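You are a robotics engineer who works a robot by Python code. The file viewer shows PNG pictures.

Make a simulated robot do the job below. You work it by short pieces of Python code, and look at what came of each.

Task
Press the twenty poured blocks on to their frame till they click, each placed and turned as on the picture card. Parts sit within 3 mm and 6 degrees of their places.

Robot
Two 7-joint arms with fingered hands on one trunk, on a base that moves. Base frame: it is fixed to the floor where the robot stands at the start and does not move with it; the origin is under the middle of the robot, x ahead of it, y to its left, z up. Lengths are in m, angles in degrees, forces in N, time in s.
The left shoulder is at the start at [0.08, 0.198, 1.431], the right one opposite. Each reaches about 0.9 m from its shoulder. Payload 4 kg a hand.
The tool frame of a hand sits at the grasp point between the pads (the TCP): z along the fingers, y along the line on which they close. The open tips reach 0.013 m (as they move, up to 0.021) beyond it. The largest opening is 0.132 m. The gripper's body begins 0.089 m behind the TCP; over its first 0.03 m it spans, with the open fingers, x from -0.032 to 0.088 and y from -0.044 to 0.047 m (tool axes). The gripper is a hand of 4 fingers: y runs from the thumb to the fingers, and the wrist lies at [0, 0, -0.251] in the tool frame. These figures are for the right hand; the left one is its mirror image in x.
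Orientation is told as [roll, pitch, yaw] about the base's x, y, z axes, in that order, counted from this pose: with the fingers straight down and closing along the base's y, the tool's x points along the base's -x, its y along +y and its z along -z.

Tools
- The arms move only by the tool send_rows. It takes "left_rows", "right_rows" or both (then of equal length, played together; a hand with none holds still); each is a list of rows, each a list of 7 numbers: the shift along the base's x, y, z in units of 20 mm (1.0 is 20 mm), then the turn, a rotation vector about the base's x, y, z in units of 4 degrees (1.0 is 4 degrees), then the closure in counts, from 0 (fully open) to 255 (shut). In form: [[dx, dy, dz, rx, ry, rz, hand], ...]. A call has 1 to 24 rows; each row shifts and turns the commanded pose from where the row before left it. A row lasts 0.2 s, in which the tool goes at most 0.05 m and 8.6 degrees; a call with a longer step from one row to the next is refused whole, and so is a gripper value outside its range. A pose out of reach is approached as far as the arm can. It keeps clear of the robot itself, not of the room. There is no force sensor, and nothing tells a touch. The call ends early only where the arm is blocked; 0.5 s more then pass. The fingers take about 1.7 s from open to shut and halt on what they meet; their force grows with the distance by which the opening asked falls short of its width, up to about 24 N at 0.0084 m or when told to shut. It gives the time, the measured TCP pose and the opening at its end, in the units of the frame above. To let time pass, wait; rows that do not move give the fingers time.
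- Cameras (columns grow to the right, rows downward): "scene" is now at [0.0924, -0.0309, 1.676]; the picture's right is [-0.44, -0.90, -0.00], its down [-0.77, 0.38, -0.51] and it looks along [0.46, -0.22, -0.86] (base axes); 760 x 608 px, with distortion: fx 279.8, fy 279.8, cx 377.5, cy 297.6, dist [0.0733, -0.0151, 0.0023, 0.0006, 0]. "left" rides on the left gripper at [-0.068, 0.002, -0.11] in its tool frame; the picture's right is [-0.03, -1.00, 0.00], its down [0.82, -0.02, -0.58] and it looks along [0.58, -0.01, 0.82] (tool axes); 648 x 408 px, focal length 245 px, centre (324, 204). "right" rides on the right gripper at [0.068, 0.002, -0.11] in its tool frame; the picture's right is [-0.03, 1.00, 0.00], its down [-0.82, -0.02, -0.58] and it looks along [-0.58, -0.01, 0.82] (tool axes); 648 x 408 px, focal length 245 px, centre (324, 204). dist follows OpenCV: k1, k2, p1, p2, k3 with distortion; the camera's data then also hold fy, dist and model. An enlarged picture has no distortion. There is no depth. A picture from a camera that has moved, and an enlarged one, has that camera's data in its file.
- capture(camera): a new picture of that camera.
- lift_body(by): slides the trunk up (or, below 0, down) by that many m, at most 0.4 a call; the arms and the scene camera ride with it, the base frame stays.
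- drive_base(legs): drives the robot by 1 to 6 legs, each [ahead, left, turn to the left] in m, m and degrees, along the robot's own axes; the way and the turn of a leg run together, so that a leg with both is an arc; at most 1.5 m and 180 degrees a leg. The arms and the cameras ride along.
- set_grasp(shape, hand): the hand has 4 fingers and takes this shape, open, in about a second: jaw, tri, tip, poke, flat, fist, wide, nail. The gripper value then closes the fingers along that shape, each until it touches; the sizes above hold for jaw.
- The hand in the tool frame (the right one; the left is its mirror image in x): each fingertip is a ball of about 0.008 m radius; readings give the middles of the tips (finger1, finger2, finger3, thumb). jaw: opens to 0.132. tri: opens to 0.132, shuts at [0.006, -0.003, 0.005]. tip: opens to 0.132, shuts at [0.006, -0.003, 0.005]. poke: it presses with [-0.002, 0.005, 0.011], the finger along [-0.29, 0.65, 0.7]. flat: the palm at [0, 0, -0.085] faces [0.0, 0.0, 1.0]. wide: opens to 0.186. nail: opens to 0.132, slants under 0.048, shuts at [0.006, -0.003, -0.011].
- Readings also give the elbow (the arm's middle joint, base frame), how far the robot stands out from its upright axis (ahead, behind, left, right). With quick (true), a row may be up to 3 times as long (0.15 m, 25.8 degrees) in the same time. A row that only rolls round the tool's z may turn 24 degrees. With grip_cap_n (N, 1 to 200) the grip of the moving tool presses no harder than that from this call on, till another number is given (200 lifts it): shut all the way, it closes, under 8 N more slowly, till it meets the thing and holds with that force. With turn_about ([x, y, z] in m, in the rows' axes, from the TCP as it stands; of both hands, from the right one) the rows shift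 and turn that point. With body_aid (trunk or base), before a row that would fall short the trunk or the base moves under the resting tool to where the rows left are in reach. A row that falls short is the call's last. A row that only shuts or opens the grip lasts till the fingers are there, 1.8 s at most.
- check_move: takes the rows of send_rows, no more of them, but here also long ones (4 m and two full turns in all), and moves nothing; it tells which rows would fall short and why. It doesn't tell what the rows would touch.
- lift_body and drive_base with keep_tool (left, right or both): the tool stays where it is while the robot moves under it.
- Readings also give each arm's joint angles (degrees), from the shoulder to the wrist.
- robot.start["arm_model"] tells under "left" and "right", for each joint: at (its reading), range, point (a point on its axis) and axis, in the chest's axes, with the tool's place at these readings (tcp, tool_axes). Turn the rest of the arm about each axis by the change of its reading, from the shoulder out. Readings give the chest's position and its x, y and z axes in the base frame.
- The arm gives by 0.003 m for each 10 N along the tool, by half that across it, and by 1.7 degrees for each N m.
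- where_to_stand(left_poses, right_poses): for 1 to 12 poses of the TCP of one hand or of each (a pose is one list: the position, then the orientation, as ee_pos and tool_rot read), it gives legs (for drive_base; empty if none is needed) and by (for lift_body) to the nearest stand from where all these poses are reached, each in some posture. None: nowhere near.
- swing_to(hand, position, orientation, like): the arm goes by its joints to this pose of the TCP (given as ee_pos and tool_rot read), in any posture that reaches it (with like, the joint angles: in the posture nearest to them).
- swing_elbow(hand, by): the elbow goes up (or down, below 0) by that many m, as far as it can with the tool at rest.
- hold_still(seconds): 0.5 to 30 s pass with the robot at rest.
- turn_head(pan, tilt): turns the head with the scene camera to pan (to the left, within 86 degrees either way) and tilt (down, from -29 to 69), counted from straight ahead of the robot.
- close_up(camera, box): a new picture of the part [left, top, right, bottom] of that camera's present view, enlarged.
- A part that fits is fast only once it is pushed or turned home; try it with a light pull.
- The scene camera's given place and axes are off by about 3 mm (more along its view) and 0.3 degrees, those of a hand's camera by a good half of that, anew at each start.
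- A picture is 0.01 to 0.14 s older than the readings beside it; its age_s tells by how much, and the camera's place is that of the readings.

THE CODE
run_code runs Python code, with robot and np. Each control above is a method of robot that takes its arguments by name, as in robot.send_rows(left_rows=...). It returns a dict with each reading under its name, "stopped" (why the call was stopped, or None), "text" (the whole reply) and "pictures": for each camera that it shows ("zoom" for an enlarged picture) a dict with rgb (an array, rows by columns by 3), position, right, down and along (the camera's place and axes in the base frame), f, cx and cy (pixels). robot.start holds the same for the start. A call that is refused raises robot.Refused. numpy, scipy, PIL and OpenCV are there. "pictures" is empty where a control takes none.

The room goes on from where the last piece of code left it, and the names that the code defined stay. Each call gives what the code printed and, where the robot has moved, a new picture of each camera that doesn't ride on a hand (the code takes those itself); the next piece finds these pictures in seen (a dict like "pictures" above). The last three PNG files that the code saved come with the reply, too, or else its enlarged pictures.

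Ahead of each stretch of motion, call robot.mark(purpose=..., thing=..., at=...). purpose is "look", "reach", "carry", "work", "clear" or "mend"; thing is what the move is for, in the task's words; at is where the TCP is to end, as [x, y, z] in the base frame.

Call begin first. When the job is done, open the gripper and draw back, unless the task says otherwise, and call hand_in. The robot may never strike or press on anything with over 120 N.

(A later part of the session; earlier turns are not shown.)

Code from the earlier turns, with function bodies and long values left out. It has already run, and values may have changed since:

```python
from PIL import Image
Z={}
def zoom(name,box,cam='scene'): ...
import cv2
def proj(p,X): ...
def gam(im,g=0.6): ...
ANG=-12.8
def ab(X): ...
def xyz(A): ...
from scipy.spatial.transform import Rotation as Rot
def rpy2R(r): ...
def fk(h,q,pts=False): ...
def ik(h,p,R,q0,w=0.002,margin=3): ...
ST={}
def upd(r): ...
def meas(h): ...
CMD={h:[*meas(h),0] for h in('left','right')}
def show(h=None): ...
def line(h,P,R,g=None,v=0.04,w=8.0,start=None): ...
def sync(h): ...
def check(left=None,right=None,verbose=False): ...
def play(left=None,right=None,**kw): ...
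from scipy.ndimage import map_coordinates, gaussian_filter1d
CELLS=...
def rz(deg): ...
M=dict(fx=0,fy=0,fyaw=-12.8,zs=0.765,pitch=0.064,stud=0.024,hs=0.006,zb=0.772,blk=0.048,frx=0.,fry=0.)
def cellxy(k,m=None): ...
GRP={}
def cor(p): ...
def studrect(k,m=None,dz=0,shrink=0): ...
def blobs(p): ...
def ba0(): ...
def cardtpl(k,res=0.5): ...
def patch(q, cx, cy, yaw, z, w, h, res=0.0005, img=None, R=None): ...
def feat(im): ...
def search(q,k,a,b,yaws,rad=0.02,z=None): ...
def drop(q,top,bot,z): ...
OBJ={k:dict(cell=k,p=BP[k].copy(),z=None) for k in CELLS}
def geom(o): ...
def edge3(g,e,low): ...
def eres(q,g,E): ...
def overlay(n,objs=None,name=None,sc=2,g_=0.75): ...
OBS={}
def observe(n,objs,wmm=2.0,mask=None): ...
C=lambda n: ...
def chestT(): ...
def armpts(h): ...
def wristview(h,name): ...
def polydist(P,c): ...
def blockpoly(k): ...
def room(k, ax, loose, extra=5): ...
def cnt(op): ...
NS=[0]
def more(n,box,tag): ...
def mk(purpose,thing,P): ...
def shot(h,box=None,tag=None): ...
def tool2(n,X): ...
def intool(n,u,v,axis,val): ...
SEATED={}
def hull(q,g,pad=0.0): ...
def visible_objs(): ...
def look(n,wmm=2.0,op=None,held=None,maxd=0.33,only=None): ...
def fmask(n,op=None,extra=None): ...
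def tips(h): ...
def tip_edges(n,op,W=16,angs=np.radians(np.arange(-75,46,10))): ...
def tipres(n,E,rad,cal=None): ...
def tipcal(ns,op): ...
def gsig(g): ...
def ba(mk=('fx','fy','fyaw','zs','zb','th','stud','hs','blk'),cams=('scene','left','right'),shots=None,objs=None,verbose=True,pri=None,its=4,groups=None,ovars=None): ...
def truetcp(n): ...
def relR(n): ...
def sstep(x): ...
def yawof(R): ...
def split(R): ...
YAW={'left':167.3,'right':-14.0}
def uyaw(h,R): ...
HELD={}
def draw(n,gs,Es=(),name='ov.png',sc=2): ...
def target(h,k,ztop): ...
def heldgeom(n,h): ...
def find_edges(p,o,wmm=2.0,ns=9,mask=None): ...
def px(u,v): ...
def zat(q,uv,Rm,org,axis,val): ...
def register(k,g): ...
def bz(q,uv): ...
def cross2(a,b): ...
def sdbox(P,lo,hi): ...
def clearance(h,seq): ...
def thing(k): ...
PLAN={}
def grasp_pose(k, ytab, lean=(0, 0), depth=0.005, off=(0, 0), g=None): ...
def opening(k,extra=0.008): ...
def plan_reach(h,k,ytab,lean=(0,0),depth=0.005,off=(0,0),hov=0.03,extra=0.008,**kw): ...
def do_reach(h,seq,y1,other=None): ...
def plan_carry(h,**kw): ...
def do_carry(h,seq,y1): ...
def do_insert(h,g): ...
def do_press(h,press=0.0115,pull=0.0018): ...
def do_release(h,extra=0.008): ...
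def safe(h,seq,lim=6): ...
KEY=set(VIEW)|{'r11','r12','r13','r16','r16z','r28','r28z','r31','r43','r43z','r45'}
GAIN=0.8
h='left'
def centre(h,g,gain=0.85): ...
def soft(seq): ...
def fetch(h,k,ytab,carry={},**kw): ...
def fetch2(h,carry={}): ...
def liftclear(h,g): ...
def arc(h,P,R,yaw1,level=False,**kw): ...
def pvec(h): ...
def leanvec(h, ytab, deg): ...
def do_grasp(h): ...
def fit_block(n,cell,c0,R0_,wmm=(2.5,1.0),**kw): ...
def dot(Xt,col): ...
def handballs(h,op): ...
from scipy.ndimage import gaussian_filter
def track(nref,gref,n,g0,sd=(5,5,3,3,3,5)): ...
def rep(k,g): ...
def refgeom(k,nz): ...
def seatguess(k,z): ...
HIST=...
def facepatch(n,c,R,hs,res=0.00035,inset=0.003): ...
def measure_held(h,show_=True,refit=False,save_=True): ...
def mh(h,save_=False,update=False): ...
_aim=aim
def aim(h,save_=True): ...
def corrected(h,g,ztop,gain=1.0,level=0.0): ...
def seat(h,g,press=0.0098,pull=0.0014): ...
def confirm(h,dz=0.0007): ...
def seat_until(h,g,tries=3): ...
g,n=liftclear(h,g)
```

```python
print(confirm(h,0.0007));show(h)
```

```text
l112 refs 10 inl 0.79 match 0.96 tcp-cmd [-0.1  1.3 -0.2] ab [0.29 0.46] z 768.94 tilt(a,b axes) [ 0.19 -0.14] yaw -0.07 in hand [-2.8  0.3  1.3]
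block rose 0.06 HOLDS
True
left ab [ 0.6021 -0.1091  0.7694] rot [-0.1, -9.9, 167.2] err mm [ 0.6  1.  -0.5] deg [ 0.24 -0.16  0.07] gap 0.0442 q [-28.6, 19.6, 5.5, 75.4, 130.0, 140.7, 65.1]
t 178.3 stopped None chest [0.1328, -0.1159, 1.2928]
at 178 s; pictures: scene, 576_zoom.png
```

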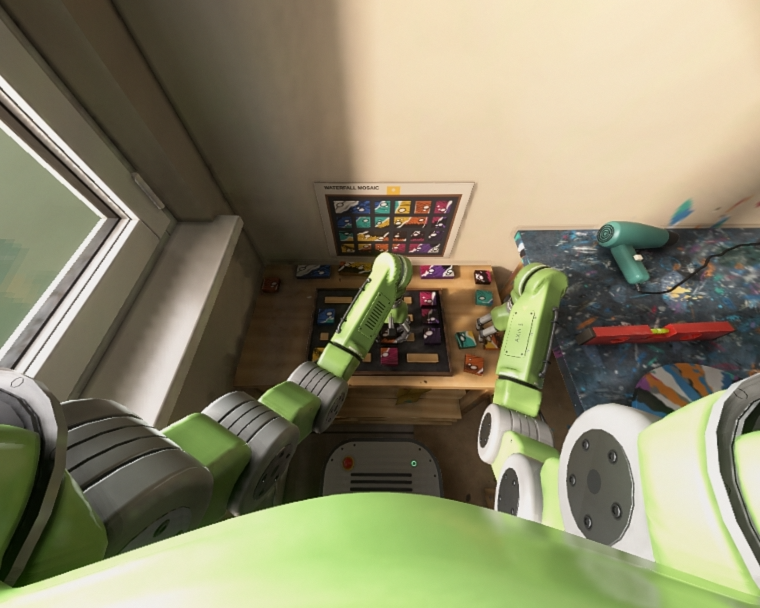

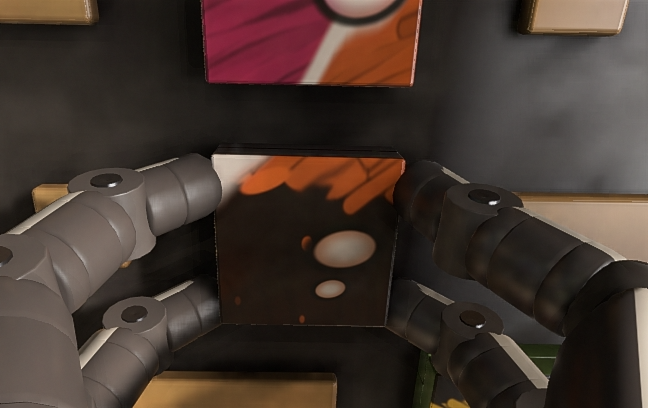

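```python
k='r3c4';P,Rt,gg=CMD[h];mk('work',thing(k),P);SEATED.pop(k)
P2=P-pvec(h)*0.0019
play(left=[(P,Rt,cnt(0.056)),(P2,Rt,cnt(0.056)),(P2,Rt,gg)])
g1,n=mh(h,update=True)
play(left=[(P2+pvec(h)*0.0010,Rt,gg),(P2+pvec(h)*0.0018,Rt,gg)]);g,n=mh(h,save_=True);print('block rose',(g[0][2]-g1[0][2])*1000)
```

```text
l113 refs 10 inl 0.79 match 0.96 tcp-cmd [0.6 0.4 2.5] ab [0.39 0.47] z 768.79 tilt(a,b axes) [ 0.15 -0.25] yaw -0.06 in hand [-3.2 -0.4  2.3]
l114 refs 10 inl 0.81 match 0.96 tcp-cmd [0.3 0.6 0.4] ab [0.35 0.43] z 768.96 tilt(a,b axes) [ 0.17 -0.03] yaw -0.06 in hand [-3.2 -0.3  1.8]
block rose 0.1696424833244059
at 181 s; pictures: scene, ov1.png, ov2.png
```

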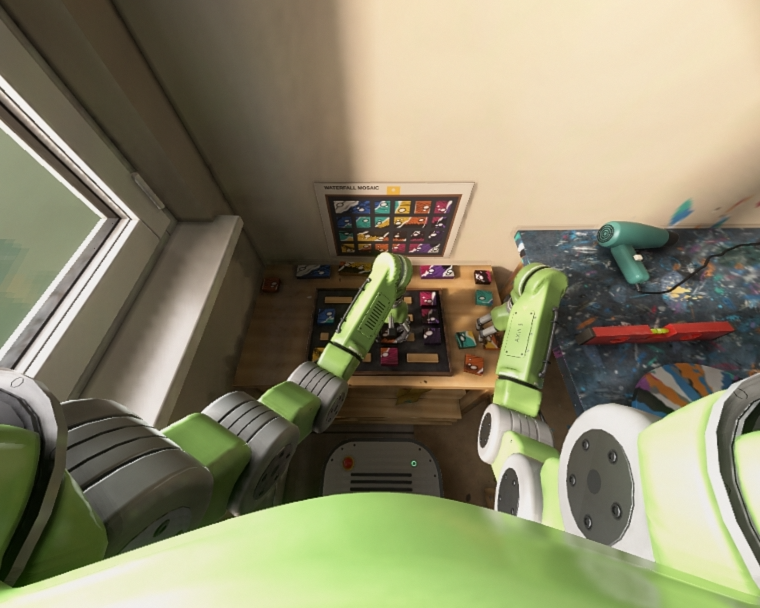

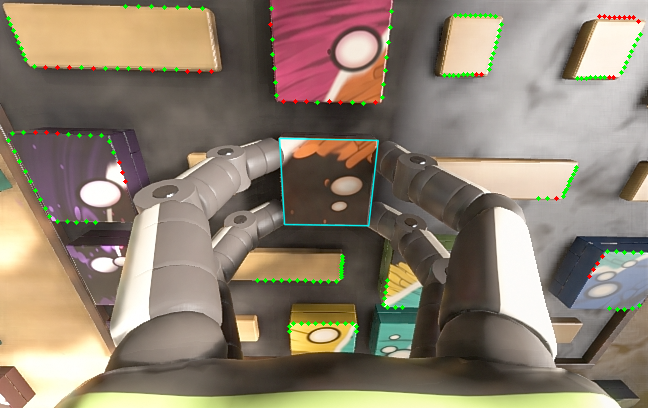

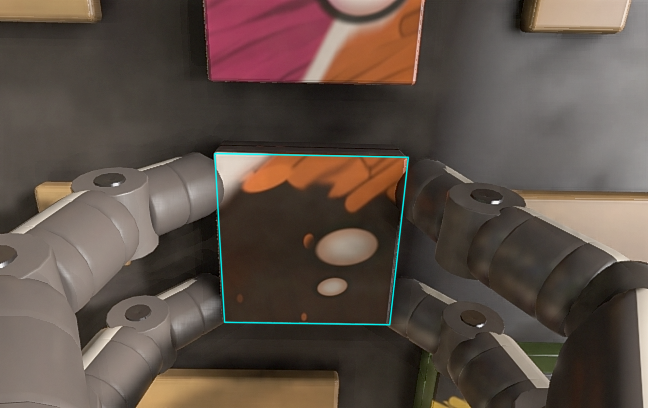

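```python
HELD[h]['seat']=g;print(confirm(h,0.0008))
```

```text
l115 refs 10 inl 0.80 match 0.96 tcp-cmd [-0.1  1.3  1. ] ab [-0.24  0.95] z 770.51 tilt(a,b axes) [ 0.08 -0.02] yaw 0.20 in hand [-3.3 -0.2  1.7]
block rose 1.56 LOOSE
False
at 182 s; pictures: scene, 590_zoom.png
```

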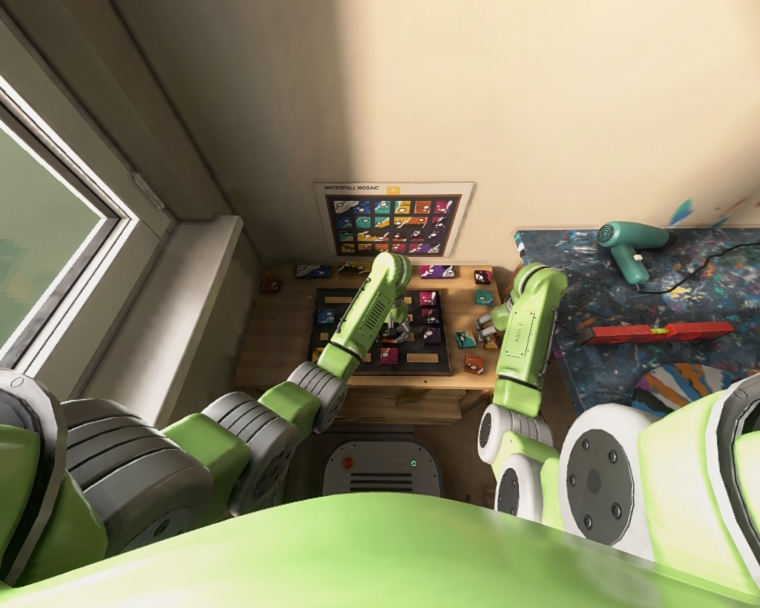

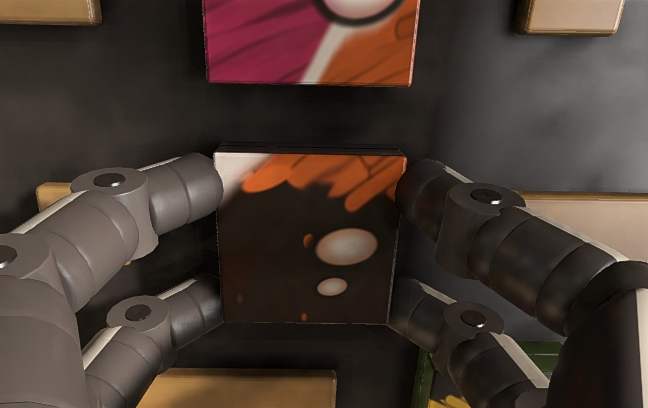

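```python
def seat(h,g,press=0.0060,pull=0.0010):
    H=HELD[h];k=H['k']
    assert H['q'][0]>0.5 and H['q'][1]>0.6 and H['q'][2]<5,'measure doubtful'
    if H['q'][2]>2.5: g=centre(h,g)
    P,Rt=corrected(h,g,M['zseat']+0.0009,GAIN,level=0.7);mk('work',thing(k),P);p0=CMD[h][0];gg=CMD[h][2]
    play(**{h:[(np.r_[P[:2],p0[2]+(P[2]-p0[2])*s],Rt,gg) for s in (0.08,0.35,0.7,1.0)]})
    g,n=mh(h);KEY.add(n);gap=g[0][2]-M['zseat'];free=H['dz'];t_free=H['now'][0]
    if gap>0.004: print('did not go on');mh(h,True);return False
    P,Rt=corrected(h,g,M['zseat'],0.7,level=0.5);mk('work',thing(k),P);v=pvec(h)
    play(**{h:[(P+v*dz,Rt,gg) for dz in (-press*0.5,-press,-press)]})
    g2,n=mh(h);F=(H['dz']-free)/0.3;give=(t_free-H['now'][0])[2];zn=truetcp(n)[0][2]+min(max(give,0)*0.8,F*0.000035)
    print('press %.0f N, block at %.2f (due %.2f), was %.2f above; pads gave %.2f'%(F,g2[0][2]*1000,M['zseat']*1000,(g[0][2]-g2[0][2])*1000,give*1000))
    if g2[0][2]>M['zseat']+0.0009: print('too high');return False
    # undo the sideways strain too, so that the pull is straight
    Pn=np.r_[P[:2]+(g2[0]-(cellxy(k)+(g[0]-cellxy(k))*0.3))[:2]*0.7,zn-free*1e-3];H['seat']=g2
    play(**{h:[(Pn+v*dz,Rt,gg) for dz in (-press*0.4,-0.0004,pull)]})
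    g,n=mh(h,save_=True);lag=free-H['dz'];rise=(g[0][2]-g2[0][2])*1000
    held=rise<0.22 and lag>0.6;H['last']=(g,lag,rise)
    print(k,'pull stretch %.2f mm, block rose %.2f, slid %.2f'%(lag,rise,np.linalg.norm((g[0]-g2[0])[:2])*1000),'HOLDS' if held else 'LOOSE' if rise>0.5 else 'NOT SURE')
    if held: register(k,g)
    return held
g,n=mh(h,update=True);g,n=liftclear(h,g);print(seat(h,g,pull=0.0008))
```

```text
l116 refs 10 inl 0.81 match 0.96 tcp-cmd [-0.1  1.3  1. ] ab [-0.24  0.95] z 770.50 tilt(a,b axes) [ 0.11 -0.01] yaw 0.20 in hand [-3.3 -0.2  1.7]
l117 refs 11 inl 0.87 match 0.95 tcp-cmd [0.8 1.3 1.6] ab [0.93 0.25] z 780.04 tilt(a,b axes) [0.17 0.06] yaw 0.14 in hand [-3.3 -0.3  1.8]
l118 refs 9 inl 0.79 match 0.96 tcp-cmd [0.3 1.1 1.7] ab [-0.26 -0.13] z 770.32 tilt(a,b axes) [ 0.22 -0.  ] yaw 0.24 in hand [-3.3 -0.4  1.6]
l119 refs 9 inl 0.79 match 0.96 tcp-cmd [0.9 0.6 7.2] ab [0.38 0.41] z 768.82 tilt(a,b axes) [ 0.23 -0.3 ] yaw -0.04 in hand [-3.1 -1.2  1.2]
press 18 N, block at 768.82 (due 769.03), was 1.51 above; pads gave 0.38
l120 refs 10 inl 0.81 match 0.96 tcp-cmd [-0.1  1.   1.5] ab [0.02 0.49] z 769.75 tilt(a,b axes) [0.13 0.08] yaw -0.22 in hand [-3.3 -0.8  1.2]
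r3c4 pull stretch 0.19 mm, block rose 0.93, slid 0.37 LOOSE
False
at 186 s; pictures: scene, ov1.png, ov2.png
```

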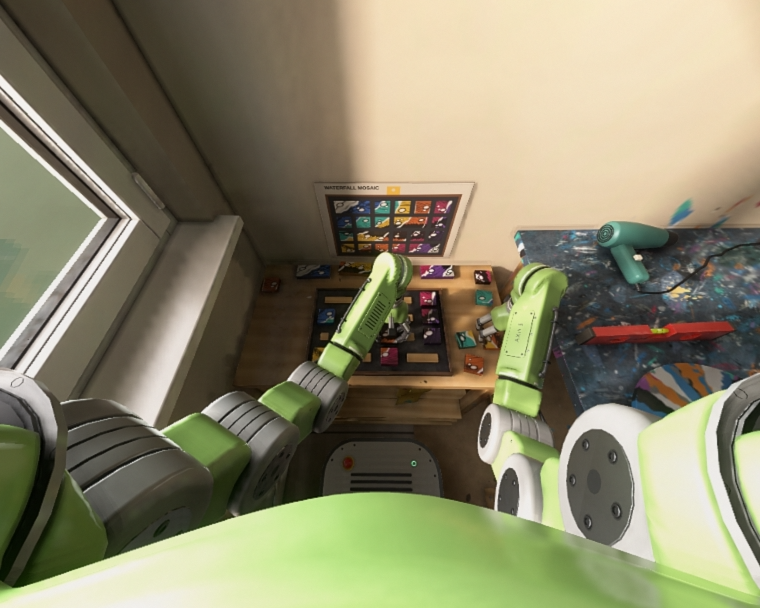

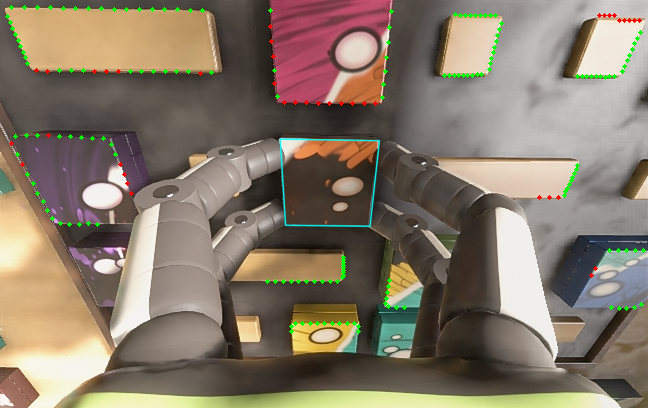

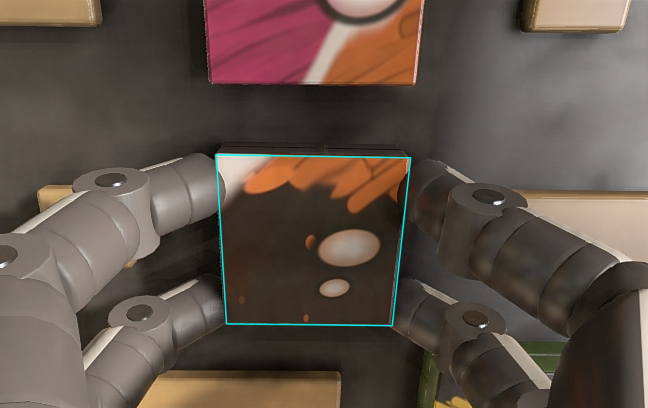

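```python
def toward(h,g,gt,dz=0.0,gain=1.0):
    # command that would bring the free block from pose g to pose gt (plus dz)
    dR=Rot.from_rotvec(Rot.from_matrix(gt[1]@g[1].T).as_rotvec()*gain).as_matrix()
    c=gt[0]+[0,0,dz];c[:2]=g[0][:2]+(c[:2]-g[0][:2])*gain;return c+dR@(CMD[h][0]-g[0]),dR@CMD[h][1]
home=HELD[h]['seat'];g,n=mh(h,update=True);gg=CMD[h][2];mk('work',thing(k),CMD[h][0])
P,Rt=toward(h,g,home,0.011);play(left=line(h,P,Rt,v=0.006));g,n=mh(h)
P,Rt=toward(h,g,home,0.0014,0.7);p0=CMD[h][0]
play(left=[(np.r_[P[:2],p0[2]+(P[2]-p0[2])*s],Rt,gg) for s in (0.3,0.65,0.9,1.0)]);g,n=mh(h);free=HELD[h]['dz']
P,Rt=toward(h,g,home,0,0.8);v=pvec(h)
play(left=[(P+v*dz*1e-3,Rt,gg) for dz in (-2,-4,-4,-4,-2.8,-1.8,-1.1,-0.7)]);g2,n=mh(h);print('free',free)
```

```text
l121 refs 10 inl 0.81 match 0.96 tcp-cmd [-0.1  1.   1.5] ab [0.01 0.48] z 769.77 tilt(a,b axes) [0.12 0.09] yaw -0.23 in hand [-3.3 -0.8  1.2]
l122 refs 12 inl 0.87 match 0.96 tcp-cmd [-0.1  1.5  0.3] ab [0.35 0.69] z 778.08 tilt(a,b axes) [0.17 0.37] yaw -0.30 in hand [-3.2 -0.6  1.7]
l123 refs 9 inl 0.76 match 0.96 tcp-cmd [-0.1  1.1  0.4] ab [0.44 0.09] z 770.35 tilt(a,b axes) [ 0.12 -0.32] yaw 0.02 in hand [-3.2 -0.6  1.7]
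l124 refs 9 inl 0.77 match 0.96 tcp-cmd [0.1 1.  1.1] ab [0.42 0.4 ] z 768.74 tilt(a,b axes) [ 0.23 -0.34] yaw 0.06 in hand [-3.3 -0.7  1.7]
free 0.3783234065116714
at 190 s; pictures: scene, 616_zoom.png, 620_zoom.png, 624_zoom.png
```

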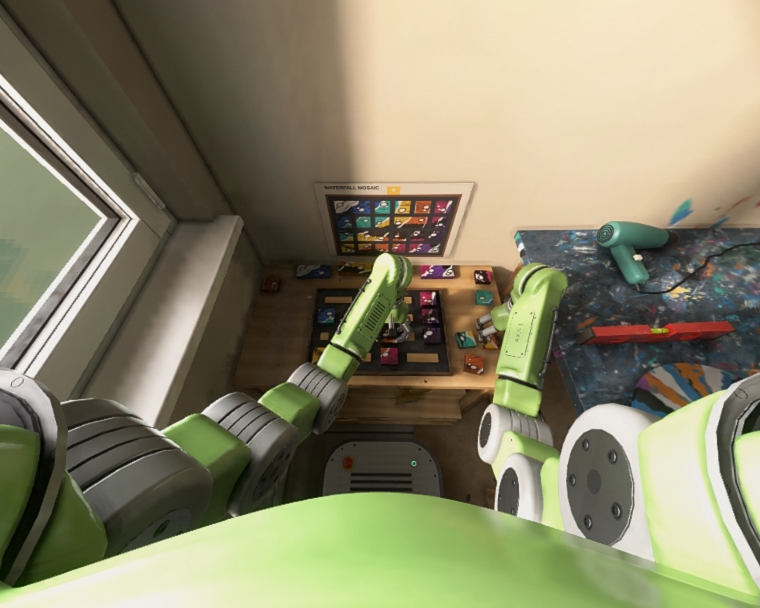

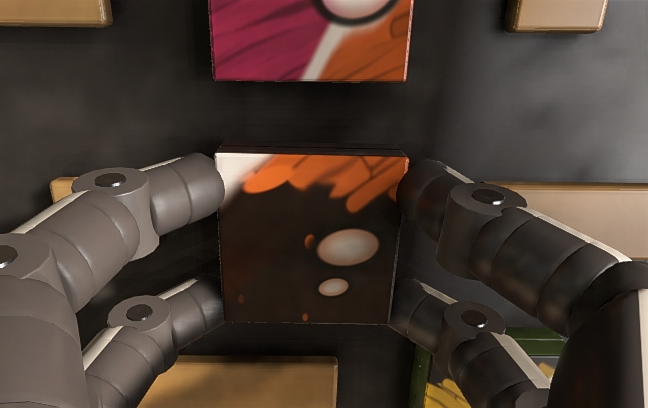

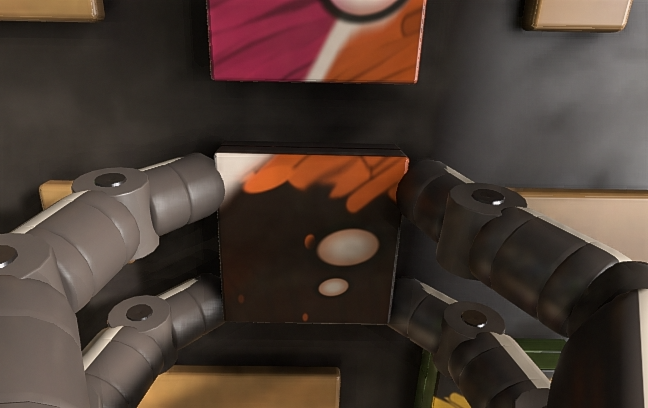

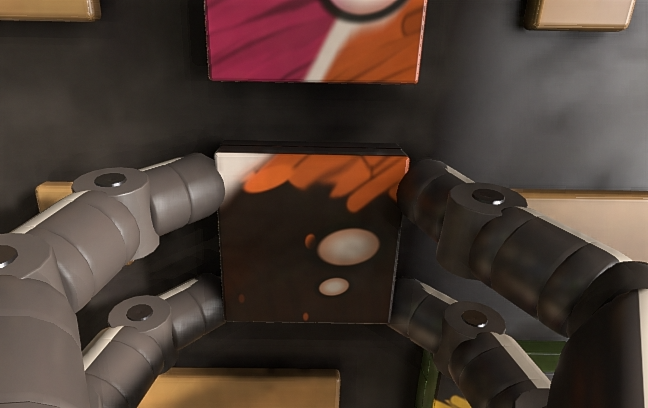

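```python
P=CMD[h][0].copy()
play(left=[(P+v*dz*1e-3,Rt,gg) for dz in (0.35,0.7,1.0)]);g,n=mh(h,save_=True);print('rose',(g[0]-g2[0])*1000)
```

```text
l125 refs 9 inl 0.77 match 0.96 tcp-cmd [0.  1.1 0.1] ab [0.45 0.4 ] z 768.75 tilt(a,b axes) [ 0.23 -0.3 ] yaw 0.06 in hand [-3.3 -0.6  1.8]
rose [ 0.026  -0.0001  0.0027]
at 191 s; pictures: scene, ov1.png, ov2.png
```

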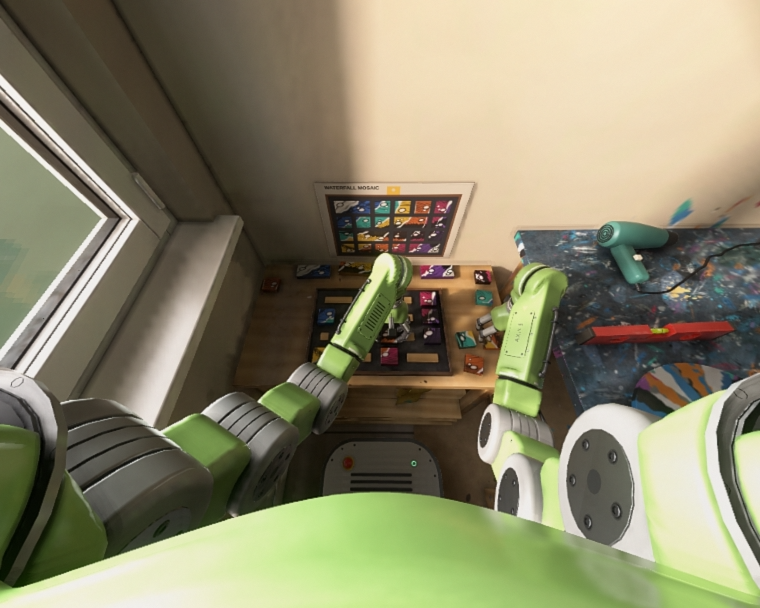

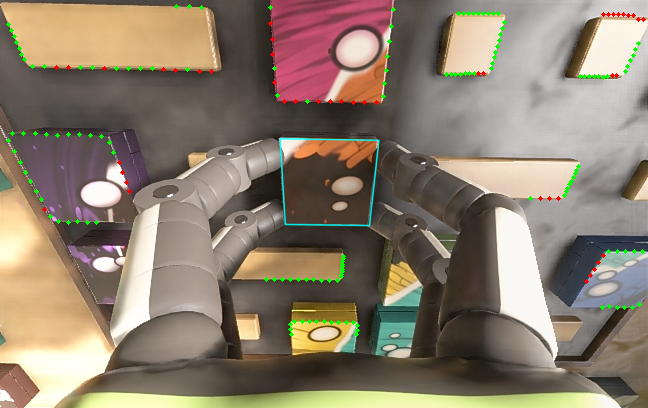

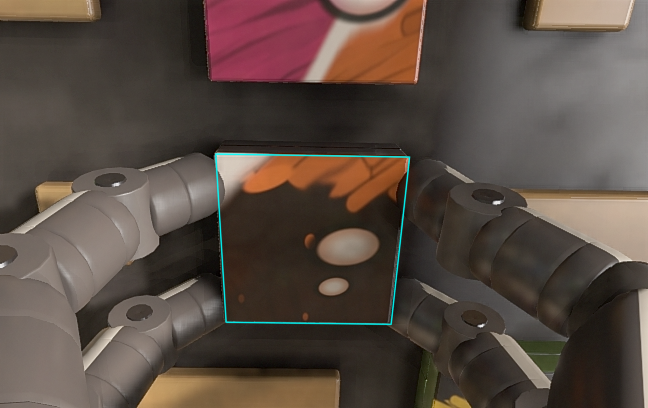

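```python
HELD[h]['seat']=g2;print(confirm(h,0.0004))
```

```text
l126 refs 9 inl 0.76 match 0.96 tcp-cmd [-0.2  1.2 -0.2] ab [0.37 0.41] z 768.80 tilt(a,b axes) [ 0.19 -0.28] yaw 0.08 in hand [-3.1 -0.5  1.8]
block rose 0.06 HOLDS
True
at 191 s; pictures: scene, 634_zoom.png
```

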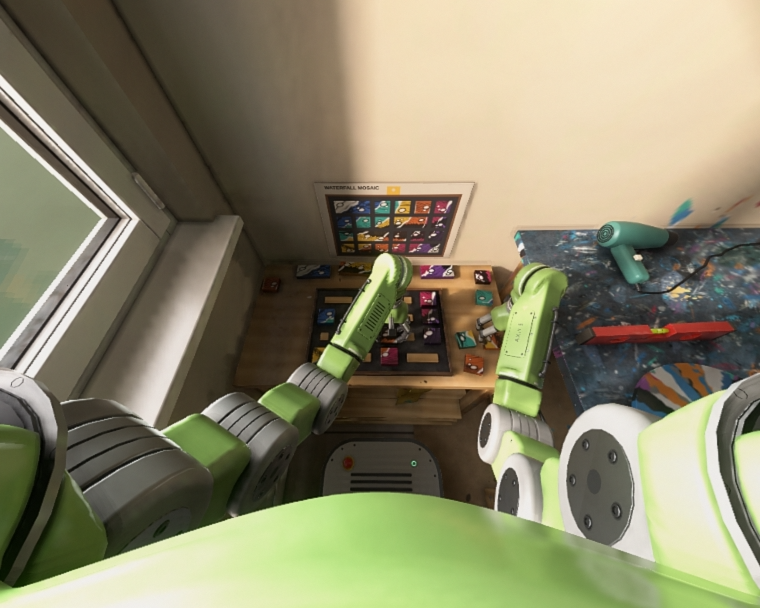

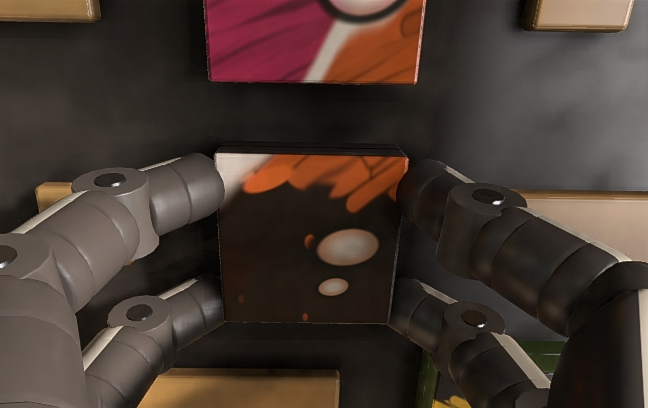

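```python
def seat(h,g,press=0.0046,pull=0.0010):
    H=HELD[h];k=H['k']
    assert H['q'][0]>0.5 and H['q'][1]>0.6 and H['q'][2]<5,'measure doubtful'
    if H['q'][2]>2.5: g=centre(h,g)
    P,Rt=corrected(h,g,M['zseat']+0.0012,GAIN,level=0.7);mk('work',thing(k),P);p0=CMD[h][0];gg=CMD[h][2]
    play(**{h:[(np.r_[P[:2],p0[2]+(P[2]-p0[2])*s],Rt,gg) for s in (0.08,0.38,0.75,1.0)]})
    g,n=mh(h);KEY.add(n);gap=g[0][2]-M['zseat'];free=H['dz']
    if gap>0.004: print('did not go on');mh(h,True);return False
    P,Rt=corrected(h,g,M['zseat'],0.7,level=0.5);mk('work',thing(k),P);v=pvec(h)
    play(**{h:[(P+v*press*s,Rt,gg) for s in (-0.45,-1,-1,-1,-0.65,-0.38,-0.2)]})
    g2,n=mh(h);H['seat']=g2;print('block at %.2f (due %.2f), was %.2f above'%(g2[0][2]*1000,M['zseat']*1000,(g[0][2]-g2[0][2])*1000))
    if g2[0][2]>M['zseat']+0.0008: print('too high');return False
    up=(H['dz']-free)*1e-3+pull+0.0001;P=CMD[h][0].copy()
    play(**{h:[(P+v*up*s,Rt,gg) for s in (0.4,0.75,1.0)]})
    g,n=mh(h,save_=True);lag=free-H['dz'];rise=(g[0][2]-g2[0][2])*1000;slid=np.linalg.norm((g[0]-g2[0])[:2])*1000
    held=rise<0.2 and slid<0.2 and lag>0.7;H['last']=(g,lag,rise)
    print(k,'pull stretch %.2f mm, block rose %.2f, slid %.2f'%(lag,rise,slid),'HOLDS' if held else 'LOOSE' if rise>0.5 else 'NOT SURE')
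    if held: register(k,g)
    return held
def confirm(h,dz=0.0005):
    H=HELD[h];k=H['k'];SEATED.pop(k,None);P,Rt,gg=CMD[h];mk('work',thing(k),P)
    play(**{h:[(P+pvec(h)*dz*s,Rt,gg) for s in (0.5,1)]});g,n=mh(h);rise=(g[0][2]-H['seat'][0][2])*1000;ok_=rise<0.25
    print('block rose %.2f'%rise,'HOLDS' if ok_ else 'LOOSE')
    if ok_: register(k,g)
    H['last']=(g,0,rise);return ok_
def do_release(h,extra=0.008):
    k=HELD[h]['k'];P,Rt,gg=CMD[h];mk('clear',thing(k),P)
    play(**{h:[(P,Rt,cnt(opening(k,extra)))]})
    if 'seat' in HELD[h]:
        SEATED.pop(k,None);g0=HELD[h]['seat'];g,n=mh(h);SEATED[k]=True;print('after letting go it moved',((g[0]-g0[0])*1000).round(2))
    HELD.pop(h)
do_release('left')
Pk=xyz([0.495,0.2,0.80]);Rk=rpy2R([0,0,200+ANG])
sl,yl=arc('left',Pk,Rk,200+ANG,up0=0.012,h0=0.04,h1=0.01);print(len(sl),clearance('left',sl),check(left=sl))
mk('clear','poured block, black-orange (row 3)',Pk);play(left=sl);YAW['left']=yl;show()
```

```text
l127 refs 10 inl 0.79 match 0.96 tcp-cmd [-0.5  1.1  0.2] ab [0.38 0.38] z 768.76 tilt(a,b axes) [ 0.13 -0.24] yaw 0.02 in hand [-2.7 -0.6  2.2]
after letting go it moved [-0.05 -0.01  0.01]
10 {} True
left ab [0.4945 0.2009 0.8007] rot [-0.1, 0.2, -172.6] err mm [-0.3  1.   0.7] deg [ 0.12 -0.19  0.2 ] gap 0.0562 q [18.2, -20.6, 21.4, 112.2, 119.4, 147.8, 31.5]
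right ab [ 0.5914 -0.4143  0.7889] rot [0.0, 0.4, -12.8] err mm [ 0.7 -0.5  1.7] deg [ 0.09  0.39 -0.14] gap 0.0539 q [20.3, -5.5, 27.0, 85.8, 128.2, 137.5, 18.0]
t 196.3 stopped None chest [0.1312, -0.1156, 1.2935]
at 196 s; pictures: scene, 639_zoom.png
```

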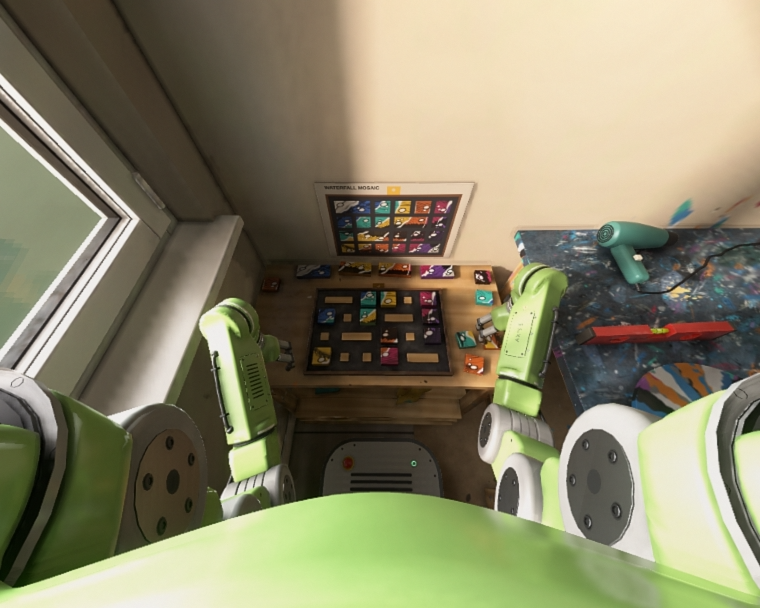

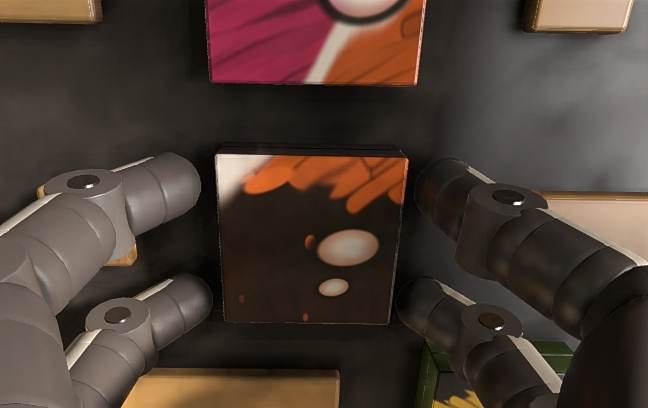

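```python
def survey(tag,boxes=([305,280,385,344],[375,280,455,344],[300,320,380,384],[375,320,455,384]),maskfn=None):
    NS[0]+=1;g_='s%d'%(NS[0]+10);ns=[]
    for i,b in enumerate(boxes):
        z=robot.close_up(camera='scene',box=b)['pictures']['zoom'];z['cam']='scene';z['grp']=g_;Z['%s_%d'%(tag,i)]=z;ns.append('%s_%d'%(tag,i))
    for k_ in SEATED: OBJ['P:'+k_]['p']=np.r_[cellxy(k_)[:2],M['fyaw']]
    objs=['P:'+k_ for k_ in SEATED]+['S:'+k_ for k_ in CELLS if k_ not in SEATED]
    for w in (2.5,1.0):
        for n in ns: look(n,wmm=w,only=objs)
        ba(mk=(),cams=(),shots=ns,objs=[],verbose=False,its=5)
    print('grp',GRP[g_].round(2))
    ba(mk=(),cams=(),shots=ns,objs=['P:'+k_ for k_ in SEATED],groups=[],verbose=False,its=5)
    for k_ in SEATED:
        o=OBJ['P:'+k_]['p'];print(k_,(ab(np.r_[o[:2],0]-cellxy(k_))[:2]*1000).round(2),'yaw %.2f'%(o[2]-M['fyaw']),'pts',sum(len(OBS.get((n,'P:'+k_),[])) for n in ns))
    for k_ in SEATED: OBJ['P:'+k_]['p']=np.r_[cellxy(k_)[:2],M['fyaw']]
    return ns
ns=survey('sv1');KEY|=set(ns)
z=zoom('fr3',[295,268,465,385]);Image.fromarray(gam(z['rgb'],0.75)).save('fr3.png')
```

```text
grp [-0.63 -0.29 -1.16  0.08 -0.07 -0.06]
r1c4 [0.04 0.34] yaw 0.13 pts 49
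r1c3 [ 0.12 -0.51] yaw -0.23 pts 45
r1c6 [ 0.06 -0.16] yaw -0.75 pts 36
r2c6 [ 0.24 -0.16] yaw -0.35 pts 47
r2c3 [ 0.12 -0.27] yaw -0.22 pts 55
r4c4 [0.2  0.11] yaw 0.25 pts 36
r3c6 [ 0.44 -0.18] yaw -0.40 pts 72
r4c1 [0.13 0.16] yaw 0.34 pts 36
r2c1 [0.09 0.13] yaw 0.09 pts 47
r3c4 [0.05 0.1 ] yaw -0.07 pts 85
at 196 s; pictures: fr3.png
```

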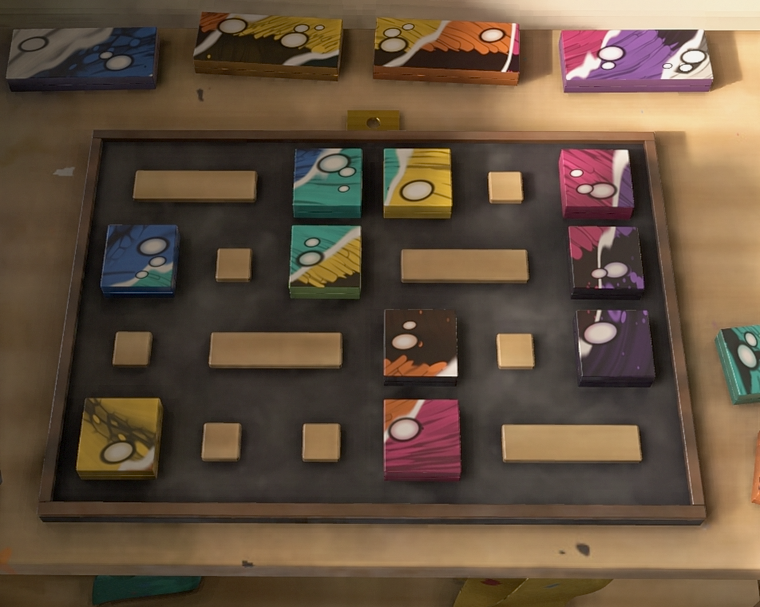

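```python
for k_,y_ in dict(r1c4=0.05,r1c3=-0.25,r1c6=-0.75,r2c6=-0.3,r2c3=-0.22,r4c4=0.1,r3c6=-0.1,r4c1=0.25,r2c1=0.15,r3c4=0).items(): OBJ['P:'+k_]['p'][2]=M['fyaw']+y_
def register(k,g):
    OBJ['P:'+k]=dict(cell=k,p=np.r_[cellxy(k)[:2],Rot.from_matrix(g[1]).as_euler('xyz',degrees=True)[2]],z='zseat',low=False);SEATED[k]=True
def armballs(h,P,R,g,q0=None):
    C_,r=handballs(h,max(0.132*(1-g/255),0.042));X=P+C_@R.T
    t,Rc=chestT();q,e,er=ik(h,Rc.T@(P-t),Rc.T@R,np.array(ST[h+'_joint angles']) if q0 is None else q0);J=fk(h,q,True)[2]@Rc.T+t
    L=[J[5]+(J[4]-J[5])*s for s in (0.25,0.5,0.75,1)]+[J[3]]
    return np.vstack([X,L]),np.r_[r,[0.052]*4,0.065],q
def between(h,seq):
    o='left' if h=='right' else 'right';A,ra,_=armballs(o,*CMD[o]);m=9;q=None
    for s in seq[::2]+[seq[-1]]:
        B,rb,q=armballs(h,*s,q0=q);m=min(m,(np.linalg.norm(A[:,None]-B[None],axis=-1)-ra[:,None]-rb[None]).min())
    return round(m*1000)
def safe(h,seq,lim=6):
    c=clearance(h,seq);assert all(v>=lim for v in c.values()),c
    b=between(h,seq);print('other arm',b);assert b>=12,b
h='right'
g=fetch2(h);print(seat(h,g))
```

```text
r129 r4c2 refs 6 grp [ 1.1  0.7 -1.3] block shift [ 0.12 -0.06 -0.   -0.1 ] inl 0.96 of 75 tcp-cmd [ 0.3 -0.3  1.8] yaw err -0.35
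gap 0.0443 read-cmd [-0.1  1.6  1.9]
r130 refs 5 in hand [-0.7 -0.3 -0. ] moved by [ 0.6 -0.6  0.1  0.4] inl 0.89
right right hand would fall short: row 16 (row 16: joint 7 at its end (1 is at the shoulder); short by 0.009 m and 0.0 degrees; another posture of the arm reaches the last pose; with body_aid the robot looks for a place from which the rows are in reach)
right fingertips at the last pose, as now bent (base frame): [[0.557, -0.089, 0.776], [0.549, -0.124, 0.776], [0.492, -0.111, 0.776], [0.501, -0.076, 0.
carry rows 16 yaw 0 -> -90 clear {} zmax 0.806 reach False
other arm 49
right right hand would fall short: row 16 (row 16: joint 7 at its end (1 is at the shoulder); short by 0.007 m and 0.0 degrees; another posture of the arm reaches the last pose; with body_aid the robot looks for a place from which the rows are in reach)
right fingertips at the last pose, as now bent (base frame): [[0.557, -0.089, 0.776], [0.549, -0.124, 0.776], [0.492, -0.111, 0.776], [0.501, -0.076, 0.
Traceback (most recent call last):
  File "code90", line 19, in <module>
    g=fetch2(h);print(seat(h,g))
  File "code63", line 27, in fetch2
    do_grasp(h);seq,y1=plan_carry(h,**carry);safe(h,seq);do_carry(h,soft(seq),y1)
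                                                         ~~~~~~~~^^^^^^^^^^^^^^^^
  File "code49", line 72, in do_carry
    mk('carry',thing(HELD[h]['k']),seq[-1][0]);play(**{h:seq});YAW[h]=y1
                                               ~~~~^^^^^^^^^^^
  File "code14", line 14, in play
    if not check(left,right): raise RuntimeError('path out of reach; nothing moved')
                              ^^^^^^^^^^^^^^^^^^^^^^^^^^^^^^^^^^^^^^^^^^^^^^^^^^^^^^
RuntimeError: path out of reach; nothing moved
at 199 s; pictures: scene, ov0.png
```

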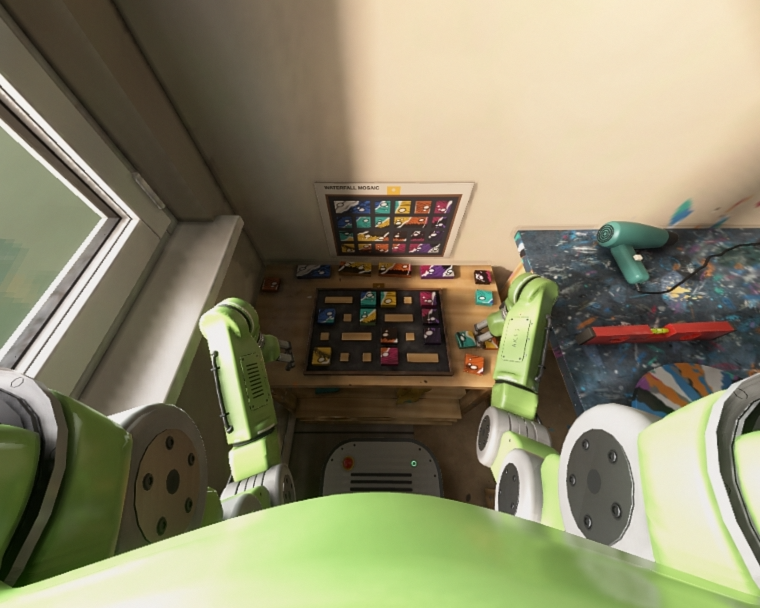

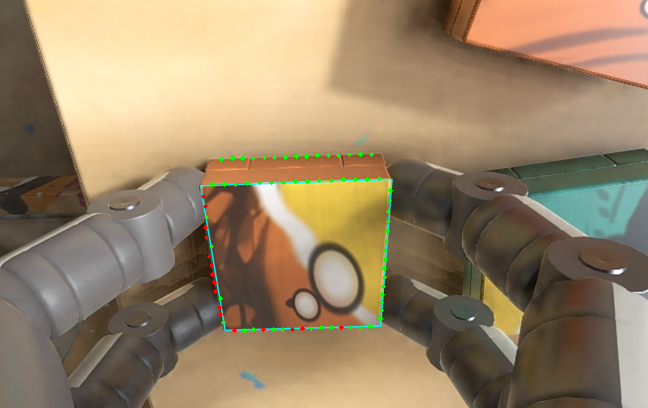

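```python
t_,Rc=chestT()
def tryik(h,P,R,dz,ytab):
    q0=np.array(ST[h+'_joint angles'],float);best=None
    q0[6]=np.clip((60-ytab) if h=='right' else (ytab-130),-165,165);q0[1:6]=[10,30,60,130,130]
    q,e,er=ik(h,Rc.T@(P-(t_+[0,0,dz])),Rc.T@R,q0);J=fk(h,q,True)[2];return q,e,er,np.linalg.norm(J[5]-J[1])
jobs=[('right','r4c2',0,0),('right','r4c3',-104,0),('right','r2c2',-98.6,0),('right','r3c1',97,0),('right','r3c5',-2.4,8),('right','r4c56',0.7,7),('right','r2c45',-3,9),('left','r1c5',269.5,12.5),('left','r1c12',181.6,7),('left','r3c23',176.3,9)]
for dz in(-0.06,-0.09,-0.12):
    print('trunk',dz)
    for hh,k_,yt,ln in jobs:
        lv,dv=leanvec(hh,yt,ln);P,R,y=grasp_pose(k_,yt,lv);turn=(OBJ[k_]['p'][2]-M['fyaw']+180)%360-180
        y2=yt-turn
        if y2<-150: y2+=360
        R2=rz(-turn)@R;P2=cellxy(k_)+[0,0,0.765];out=[]
        for PP,RR_,yy in((P,R,yt),(P2,R2,y2),(P2+[0,0,0.04],R2,y2)):
            q,e,er,d=tryik(hh,PP,RR_,dz,yy);out.append('d%.3f J6 %3.0f J7 %4.0f e%.0f'%(d,q[5],q[6],e+er))
        print(' ',hh[0],k_,' | '.join(out))
    q,e,er,d=tryik('left',Pk,Rk,dz,200);print('  park',q.round(0),e)
```

```text
trunk -0.06
  r r4c2 d0.444 J6 137 J7   18 e0 | d0.477 J6 143 J7  169 e0 | d0.460 J6 150 J7  163 e0
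  r r4c3 d0.372 J6 144 J7  124 e0 | d0.440 J6 144 J7  161 e0 | d0.421 J6 152 J7  155 e0
  r r2c2 d0.575 J6 121 J7  131 e0 | d0.566 J6 126 J7   -9 e0 | d0.552 J6 135 J7  -16 e0
  r r3c1 d0.431 J6 138 J7  -69 e0 | d0.559 J6 128 J7   89 e0 | d0.544 J6 137 J7   83 e0
  r r3c5 d0.621 J6  99 J7   47 e0 | d0.450 J6 143 J7  142 e0 | d0.431 J6 151 J7  136 e0
  r r4c56 d0.625 J6  98 J7   59 e0 | d0.357 J6 135 J7   55 e0 | d0.334 J6 144 J7   48 e0
  r r2c45 d0.642 J6  87 J7   82 e0 | d0.469 J6 126 J7   64 e0 | d0.452 J6 135 J7   58 e0
  l r1c5 d0.612 J6 108 J7  133 e0 | d0.625 J6 121 J7  169 e14 | d0.629 J6 126 J7  169 e0
  l r1c12 d0.625 J6  99 J7   58 e0 | d0.517 J6 124 J7   54 e0 | d0.501 J6 133 J7   49 e0
  l r3c23 d0.639 J6  90 J7   70 e0 | d0.479 J6 151 J7 -134 e0 | d0.462 J6 156 J7 -139 e0
  park [ 18. -42.  64.  92. 119. 149.  31.] 0.0001425573756637114
trunk -0.09
  r r4c2 d0.429 J6 142 J7   14 e0 | d0.464 J6 148 J7  165 e0 | d0.449 J6 155 J7  159 e0
  r r4c3 d0.354 J6 148 J7  121 e0 | d0.425 J6 150 J7  156 e0 | d0.409 J6 156 J7  151 e0
  r r2c2 d0.564 J6 128 J7  128 e0 | d0.555 J6 133 J7  -14 e0 | d0.543 J6 142 J7  -21 e0
  r r3c1 d0.416 J6 144 J7  -73 e0 | d0.548 J6 135 J7   85 e0 | d0.535 J6 144 J7   78 e0
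  r r3c5 d0.610 J6 106 J7   44 e0 | d0.436 J6 149 J7  138 e0 | d0.420 J6 153 J7  134 e0
  r r4c56 d0.615 J6 106 J7   56 e0 | d0.339 J6 142 J7   50 e0 | d0.318 J6 149 J7   43 e0
  r r2c45 d0.632 J6  97 J7   78 e0 | d0.456 J6 133 J7   60 e0 | d0.441 J6 142 J7   53 e0
  l r1c5 d0.602 J6 115 J7  129 e0 | d0.628 J6 125 J7  169 e3 | d0.621 J6 131 J7  165 e0
  l r1c12 d0.615 J6 106 J7   55 e0 | d0.505 J6 130 J7   50 e0 | d0.491 J6 139 J7   44 e0
  l r3c23 d0.629 J6  99 J7   67 e0 | d0.466 J6 155 J7 -138 e0 | d0.451 J6 158 J7 -141 e0
  park [ 18. -49.  76.  86. 116. 152.  29.] 0.001906578427749256
trunk -0.12
  r r4c2 d0.417 J6 147 J7   10 e0 | d0.452 J6 154 J7  160 e0 | d0.440 J6 158 J7  156 e0
  r r4c3 d0.338 J6 149 J7  120 e0 | d0.413 J6 155 J7  152 e0 | d0.399 J6 159 J7  149 e0
  r r2c2 d0.554 J6 134 J7  124 e0 | d0.546 J6 140 J7  -19 e0 | d0.536 J6 148 J7  -25 e0
  r r3c1 d0.402 J6 148 J7  -76 e0 | d0.538 J6 142 J7   79 e0 | d0.528 J6 151 J7   73 e0
  r r3c5 d0.601 J6 112 J7   41 e0 | d0.423 J6 152 J7  135 e0 | d0.410 J6 155 J7  132 e0
  r r4c56 d0.606 J6 113 J7   53 e0 | d0.323 J6 148 J7   45 e0 | d0.305 J6 153 J7   40 e0
  r r2c45 d0.623 J6 105 J7   74 e0 | d0.444 J6 140 J7   55 e0 | d0.431 J6 147 J7   49 e0
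  l r1c5 d0.593 J6 121 J7  124 e0 | d0.623 J6 128 J7  167 e0 | d0.614 J6 138 J7  160 e0
  l r1c12 d0.606 J6 113 J7   51 e0 | d0.494 J6 137 J7   46 e0 | d0.483 J6 144 J7   40 e0
  l r3c23 d0.620 J6 106 J7   63 e0 | d0.454 J6 158 J7 -140 e0 | d0.442 J6 160 J7 -142 e0
  park [ 18. -55.  88.  82. 115. 154.  27.] 0.00018836087974564582
at 199 s; pictures: none, as the robot has not moved
```

```python
P,Rt,gg=CMD['right'];mk('carry',thing('r4c2'),cellxy('r4c2')+[0,0,0.78])
play(right=[(P+[0,0,dz],Rt,gg) for dz in (0.01,0.025,0.035)])
r=upd(robot.lift_body(by=-0.085,keep_tool='both'));print([l for l in r['text'].split('\n') if l.split(':')[0] not in r]);show()
seq,y1=plan_carry(h,up0=0,h0=0.02);safe(h,seq)
```

```text
[]
left ab [0.4932 0.2003 0.8019] rot [-0.1, 0.1, -172.6] err mm [-1.7  0.7  1.9] deg [ 0.11 -0.09  0.2 ] gap 0.0562 q [18.3, -21.1, 25.2, 113.5, 107.7, 161.3, 19.7]
right ab [ 0.5907 -0.4134  0.7929] rot [0.0, 0.4, -12.8] err mm [0.4 0.4 2.6] deg [ 0.09  0.39 -0.38] gap 0.044 q [20.5, -4.4, 26.7, 90.4, 119.6, 148.7, 9.2]
t 202.3 stopped None chest [0.1321, -0.1165, 1.2676]
carry rows 15 yaw 0 -> -90 clear {} zmax 0.805 reach True
other arm 49
at 202 s; pictures: scene
```

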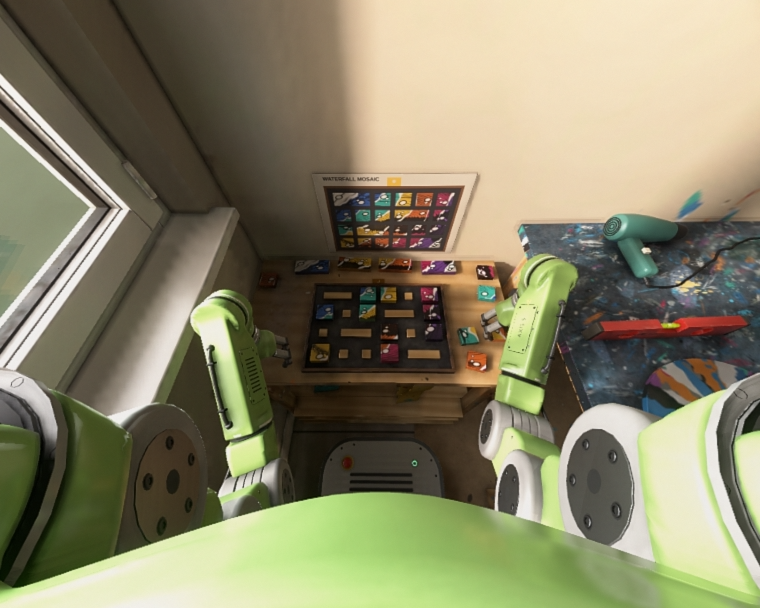

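```python
print(r['text'][:300], r['stopped'])
P,Rt,gg=seq[-1]
for dz,dy in [(0.012,0),(0.018,0),(0.018,-1.0),(0.025,-2)]:
    print(dz,dy,check(right=seq+[(P-[0,0,dz],rz(dy)@Rt,gg)]))
```

```text
t: 202.3
left_ee_pos: [0.5253, 0.0861, 0.8019]
left_tool_rot: [-0.1, 0.1, -172.6]
left_finger_gap: 0.0562
left_shape: jaw
left_fingertips: [[-0.0188, 0.0353, 0.0046], [0.0178, 0.0358, 0.005], [0.0184, -0.0364, 0.0051], [-0.0189, -0.0363, 0.0049]]
left_joint angles: [18.3, -21.1, 25.2, 113.5, 107.7,  None
0.012 0 True
0.018 0 True
right right hand would fall short: row 16 (row 16: joint 7 at its end (1 is at the shoulder); short by 0.005 m and 0.0 degrees; another posture of the arm reaches the last pose; with body_aid the robot looks for a place from which the rows are in reach)
right fingertips at the last pose, as now bent (base frame): [[0.557, -0.09, 0.759], [0.548, -0.124, 0.759], [0.492, -0.11, 0.759], [0.5, -0.075, 0.759]
0.018 -1.0 False
right right hand would fall short: row 16 (row 16: joint 7 at its end (1 is at the shoulder); short by 0.012 m and 1.0 degrees; another posture of the arm reaches the last pose; with body_aid the robot looks for a place from which the rows are in reach)
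right fingertips at the last pose, as now bent (base frame): [[0.557, -0.09, 0.752], [0.548, -0.125, 0.752], [0.492, -0.109, 0.752], [0.501, -0.074, 0.7
0.025 -2 False
at 202 s; pictures: scene
```

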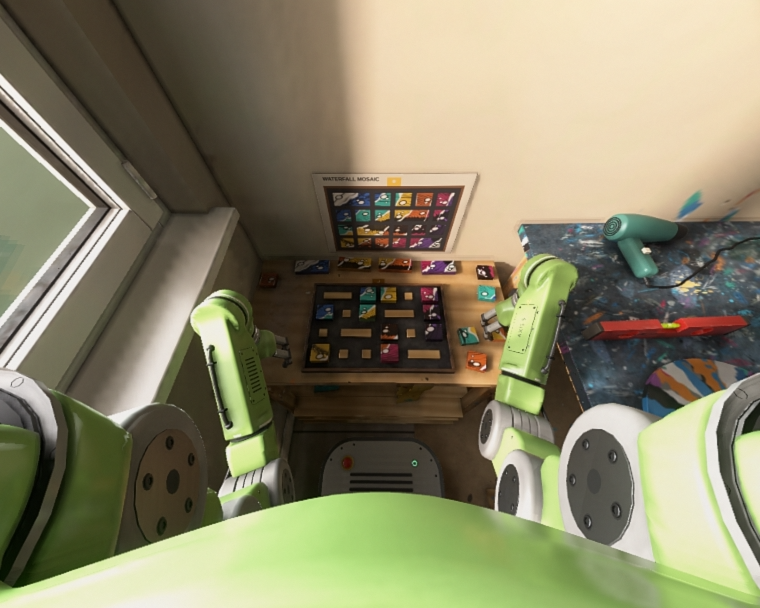

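```python
z0=ST['chest position'][2];pl0=meas('left')[0]
r=upd(robot.lift_body(by=-0.032,keep_tool='right'));dz=ST['chest position'][2]-z0
CMD['left'][0]=CMD['left'][0]+[0,0,meas('left')[0][2]-pl0[2]];show();print(dz)
seq,y1=plan_carry(h,up0=0,h0=0.02);safe(h,seq);P,Rt,gg=seq[-1];print(check(right=seq+[(P-[0,0,0.02],rz(-2)@Rt,gg)]))
```

```text
left ab [0.4945 0.2004 0.77  ] rot [-0.1, 0.2, -172.6] err mm [-0.4  0.5  1.9] deg [ 0.12 -0.19  0.2 ] gap 0.0562 q [18.3, -18.5, 20.2, 116.2, 107.2, 161.8, 19.1]
right ab [ 0.5905 -0.4132  0.7929] rot [0.0, 0.4, -12.8] err mm [0.3 0.6 2.6] deg [ 0.09  0.39 -0.38] gap 0.044 q [20.5, -6.2, 33.2, 89.4, 110.6, 159.1, 0.3]
t 203.6 stopped None chest [0.1317, -0.1143, 1.2394]
-0.028200000000000003
carry rows 15 yaw 0 -> -90 clear {} zmax 0.805 reach True
other arm 56
True
at 204 s; pictures: scene
```

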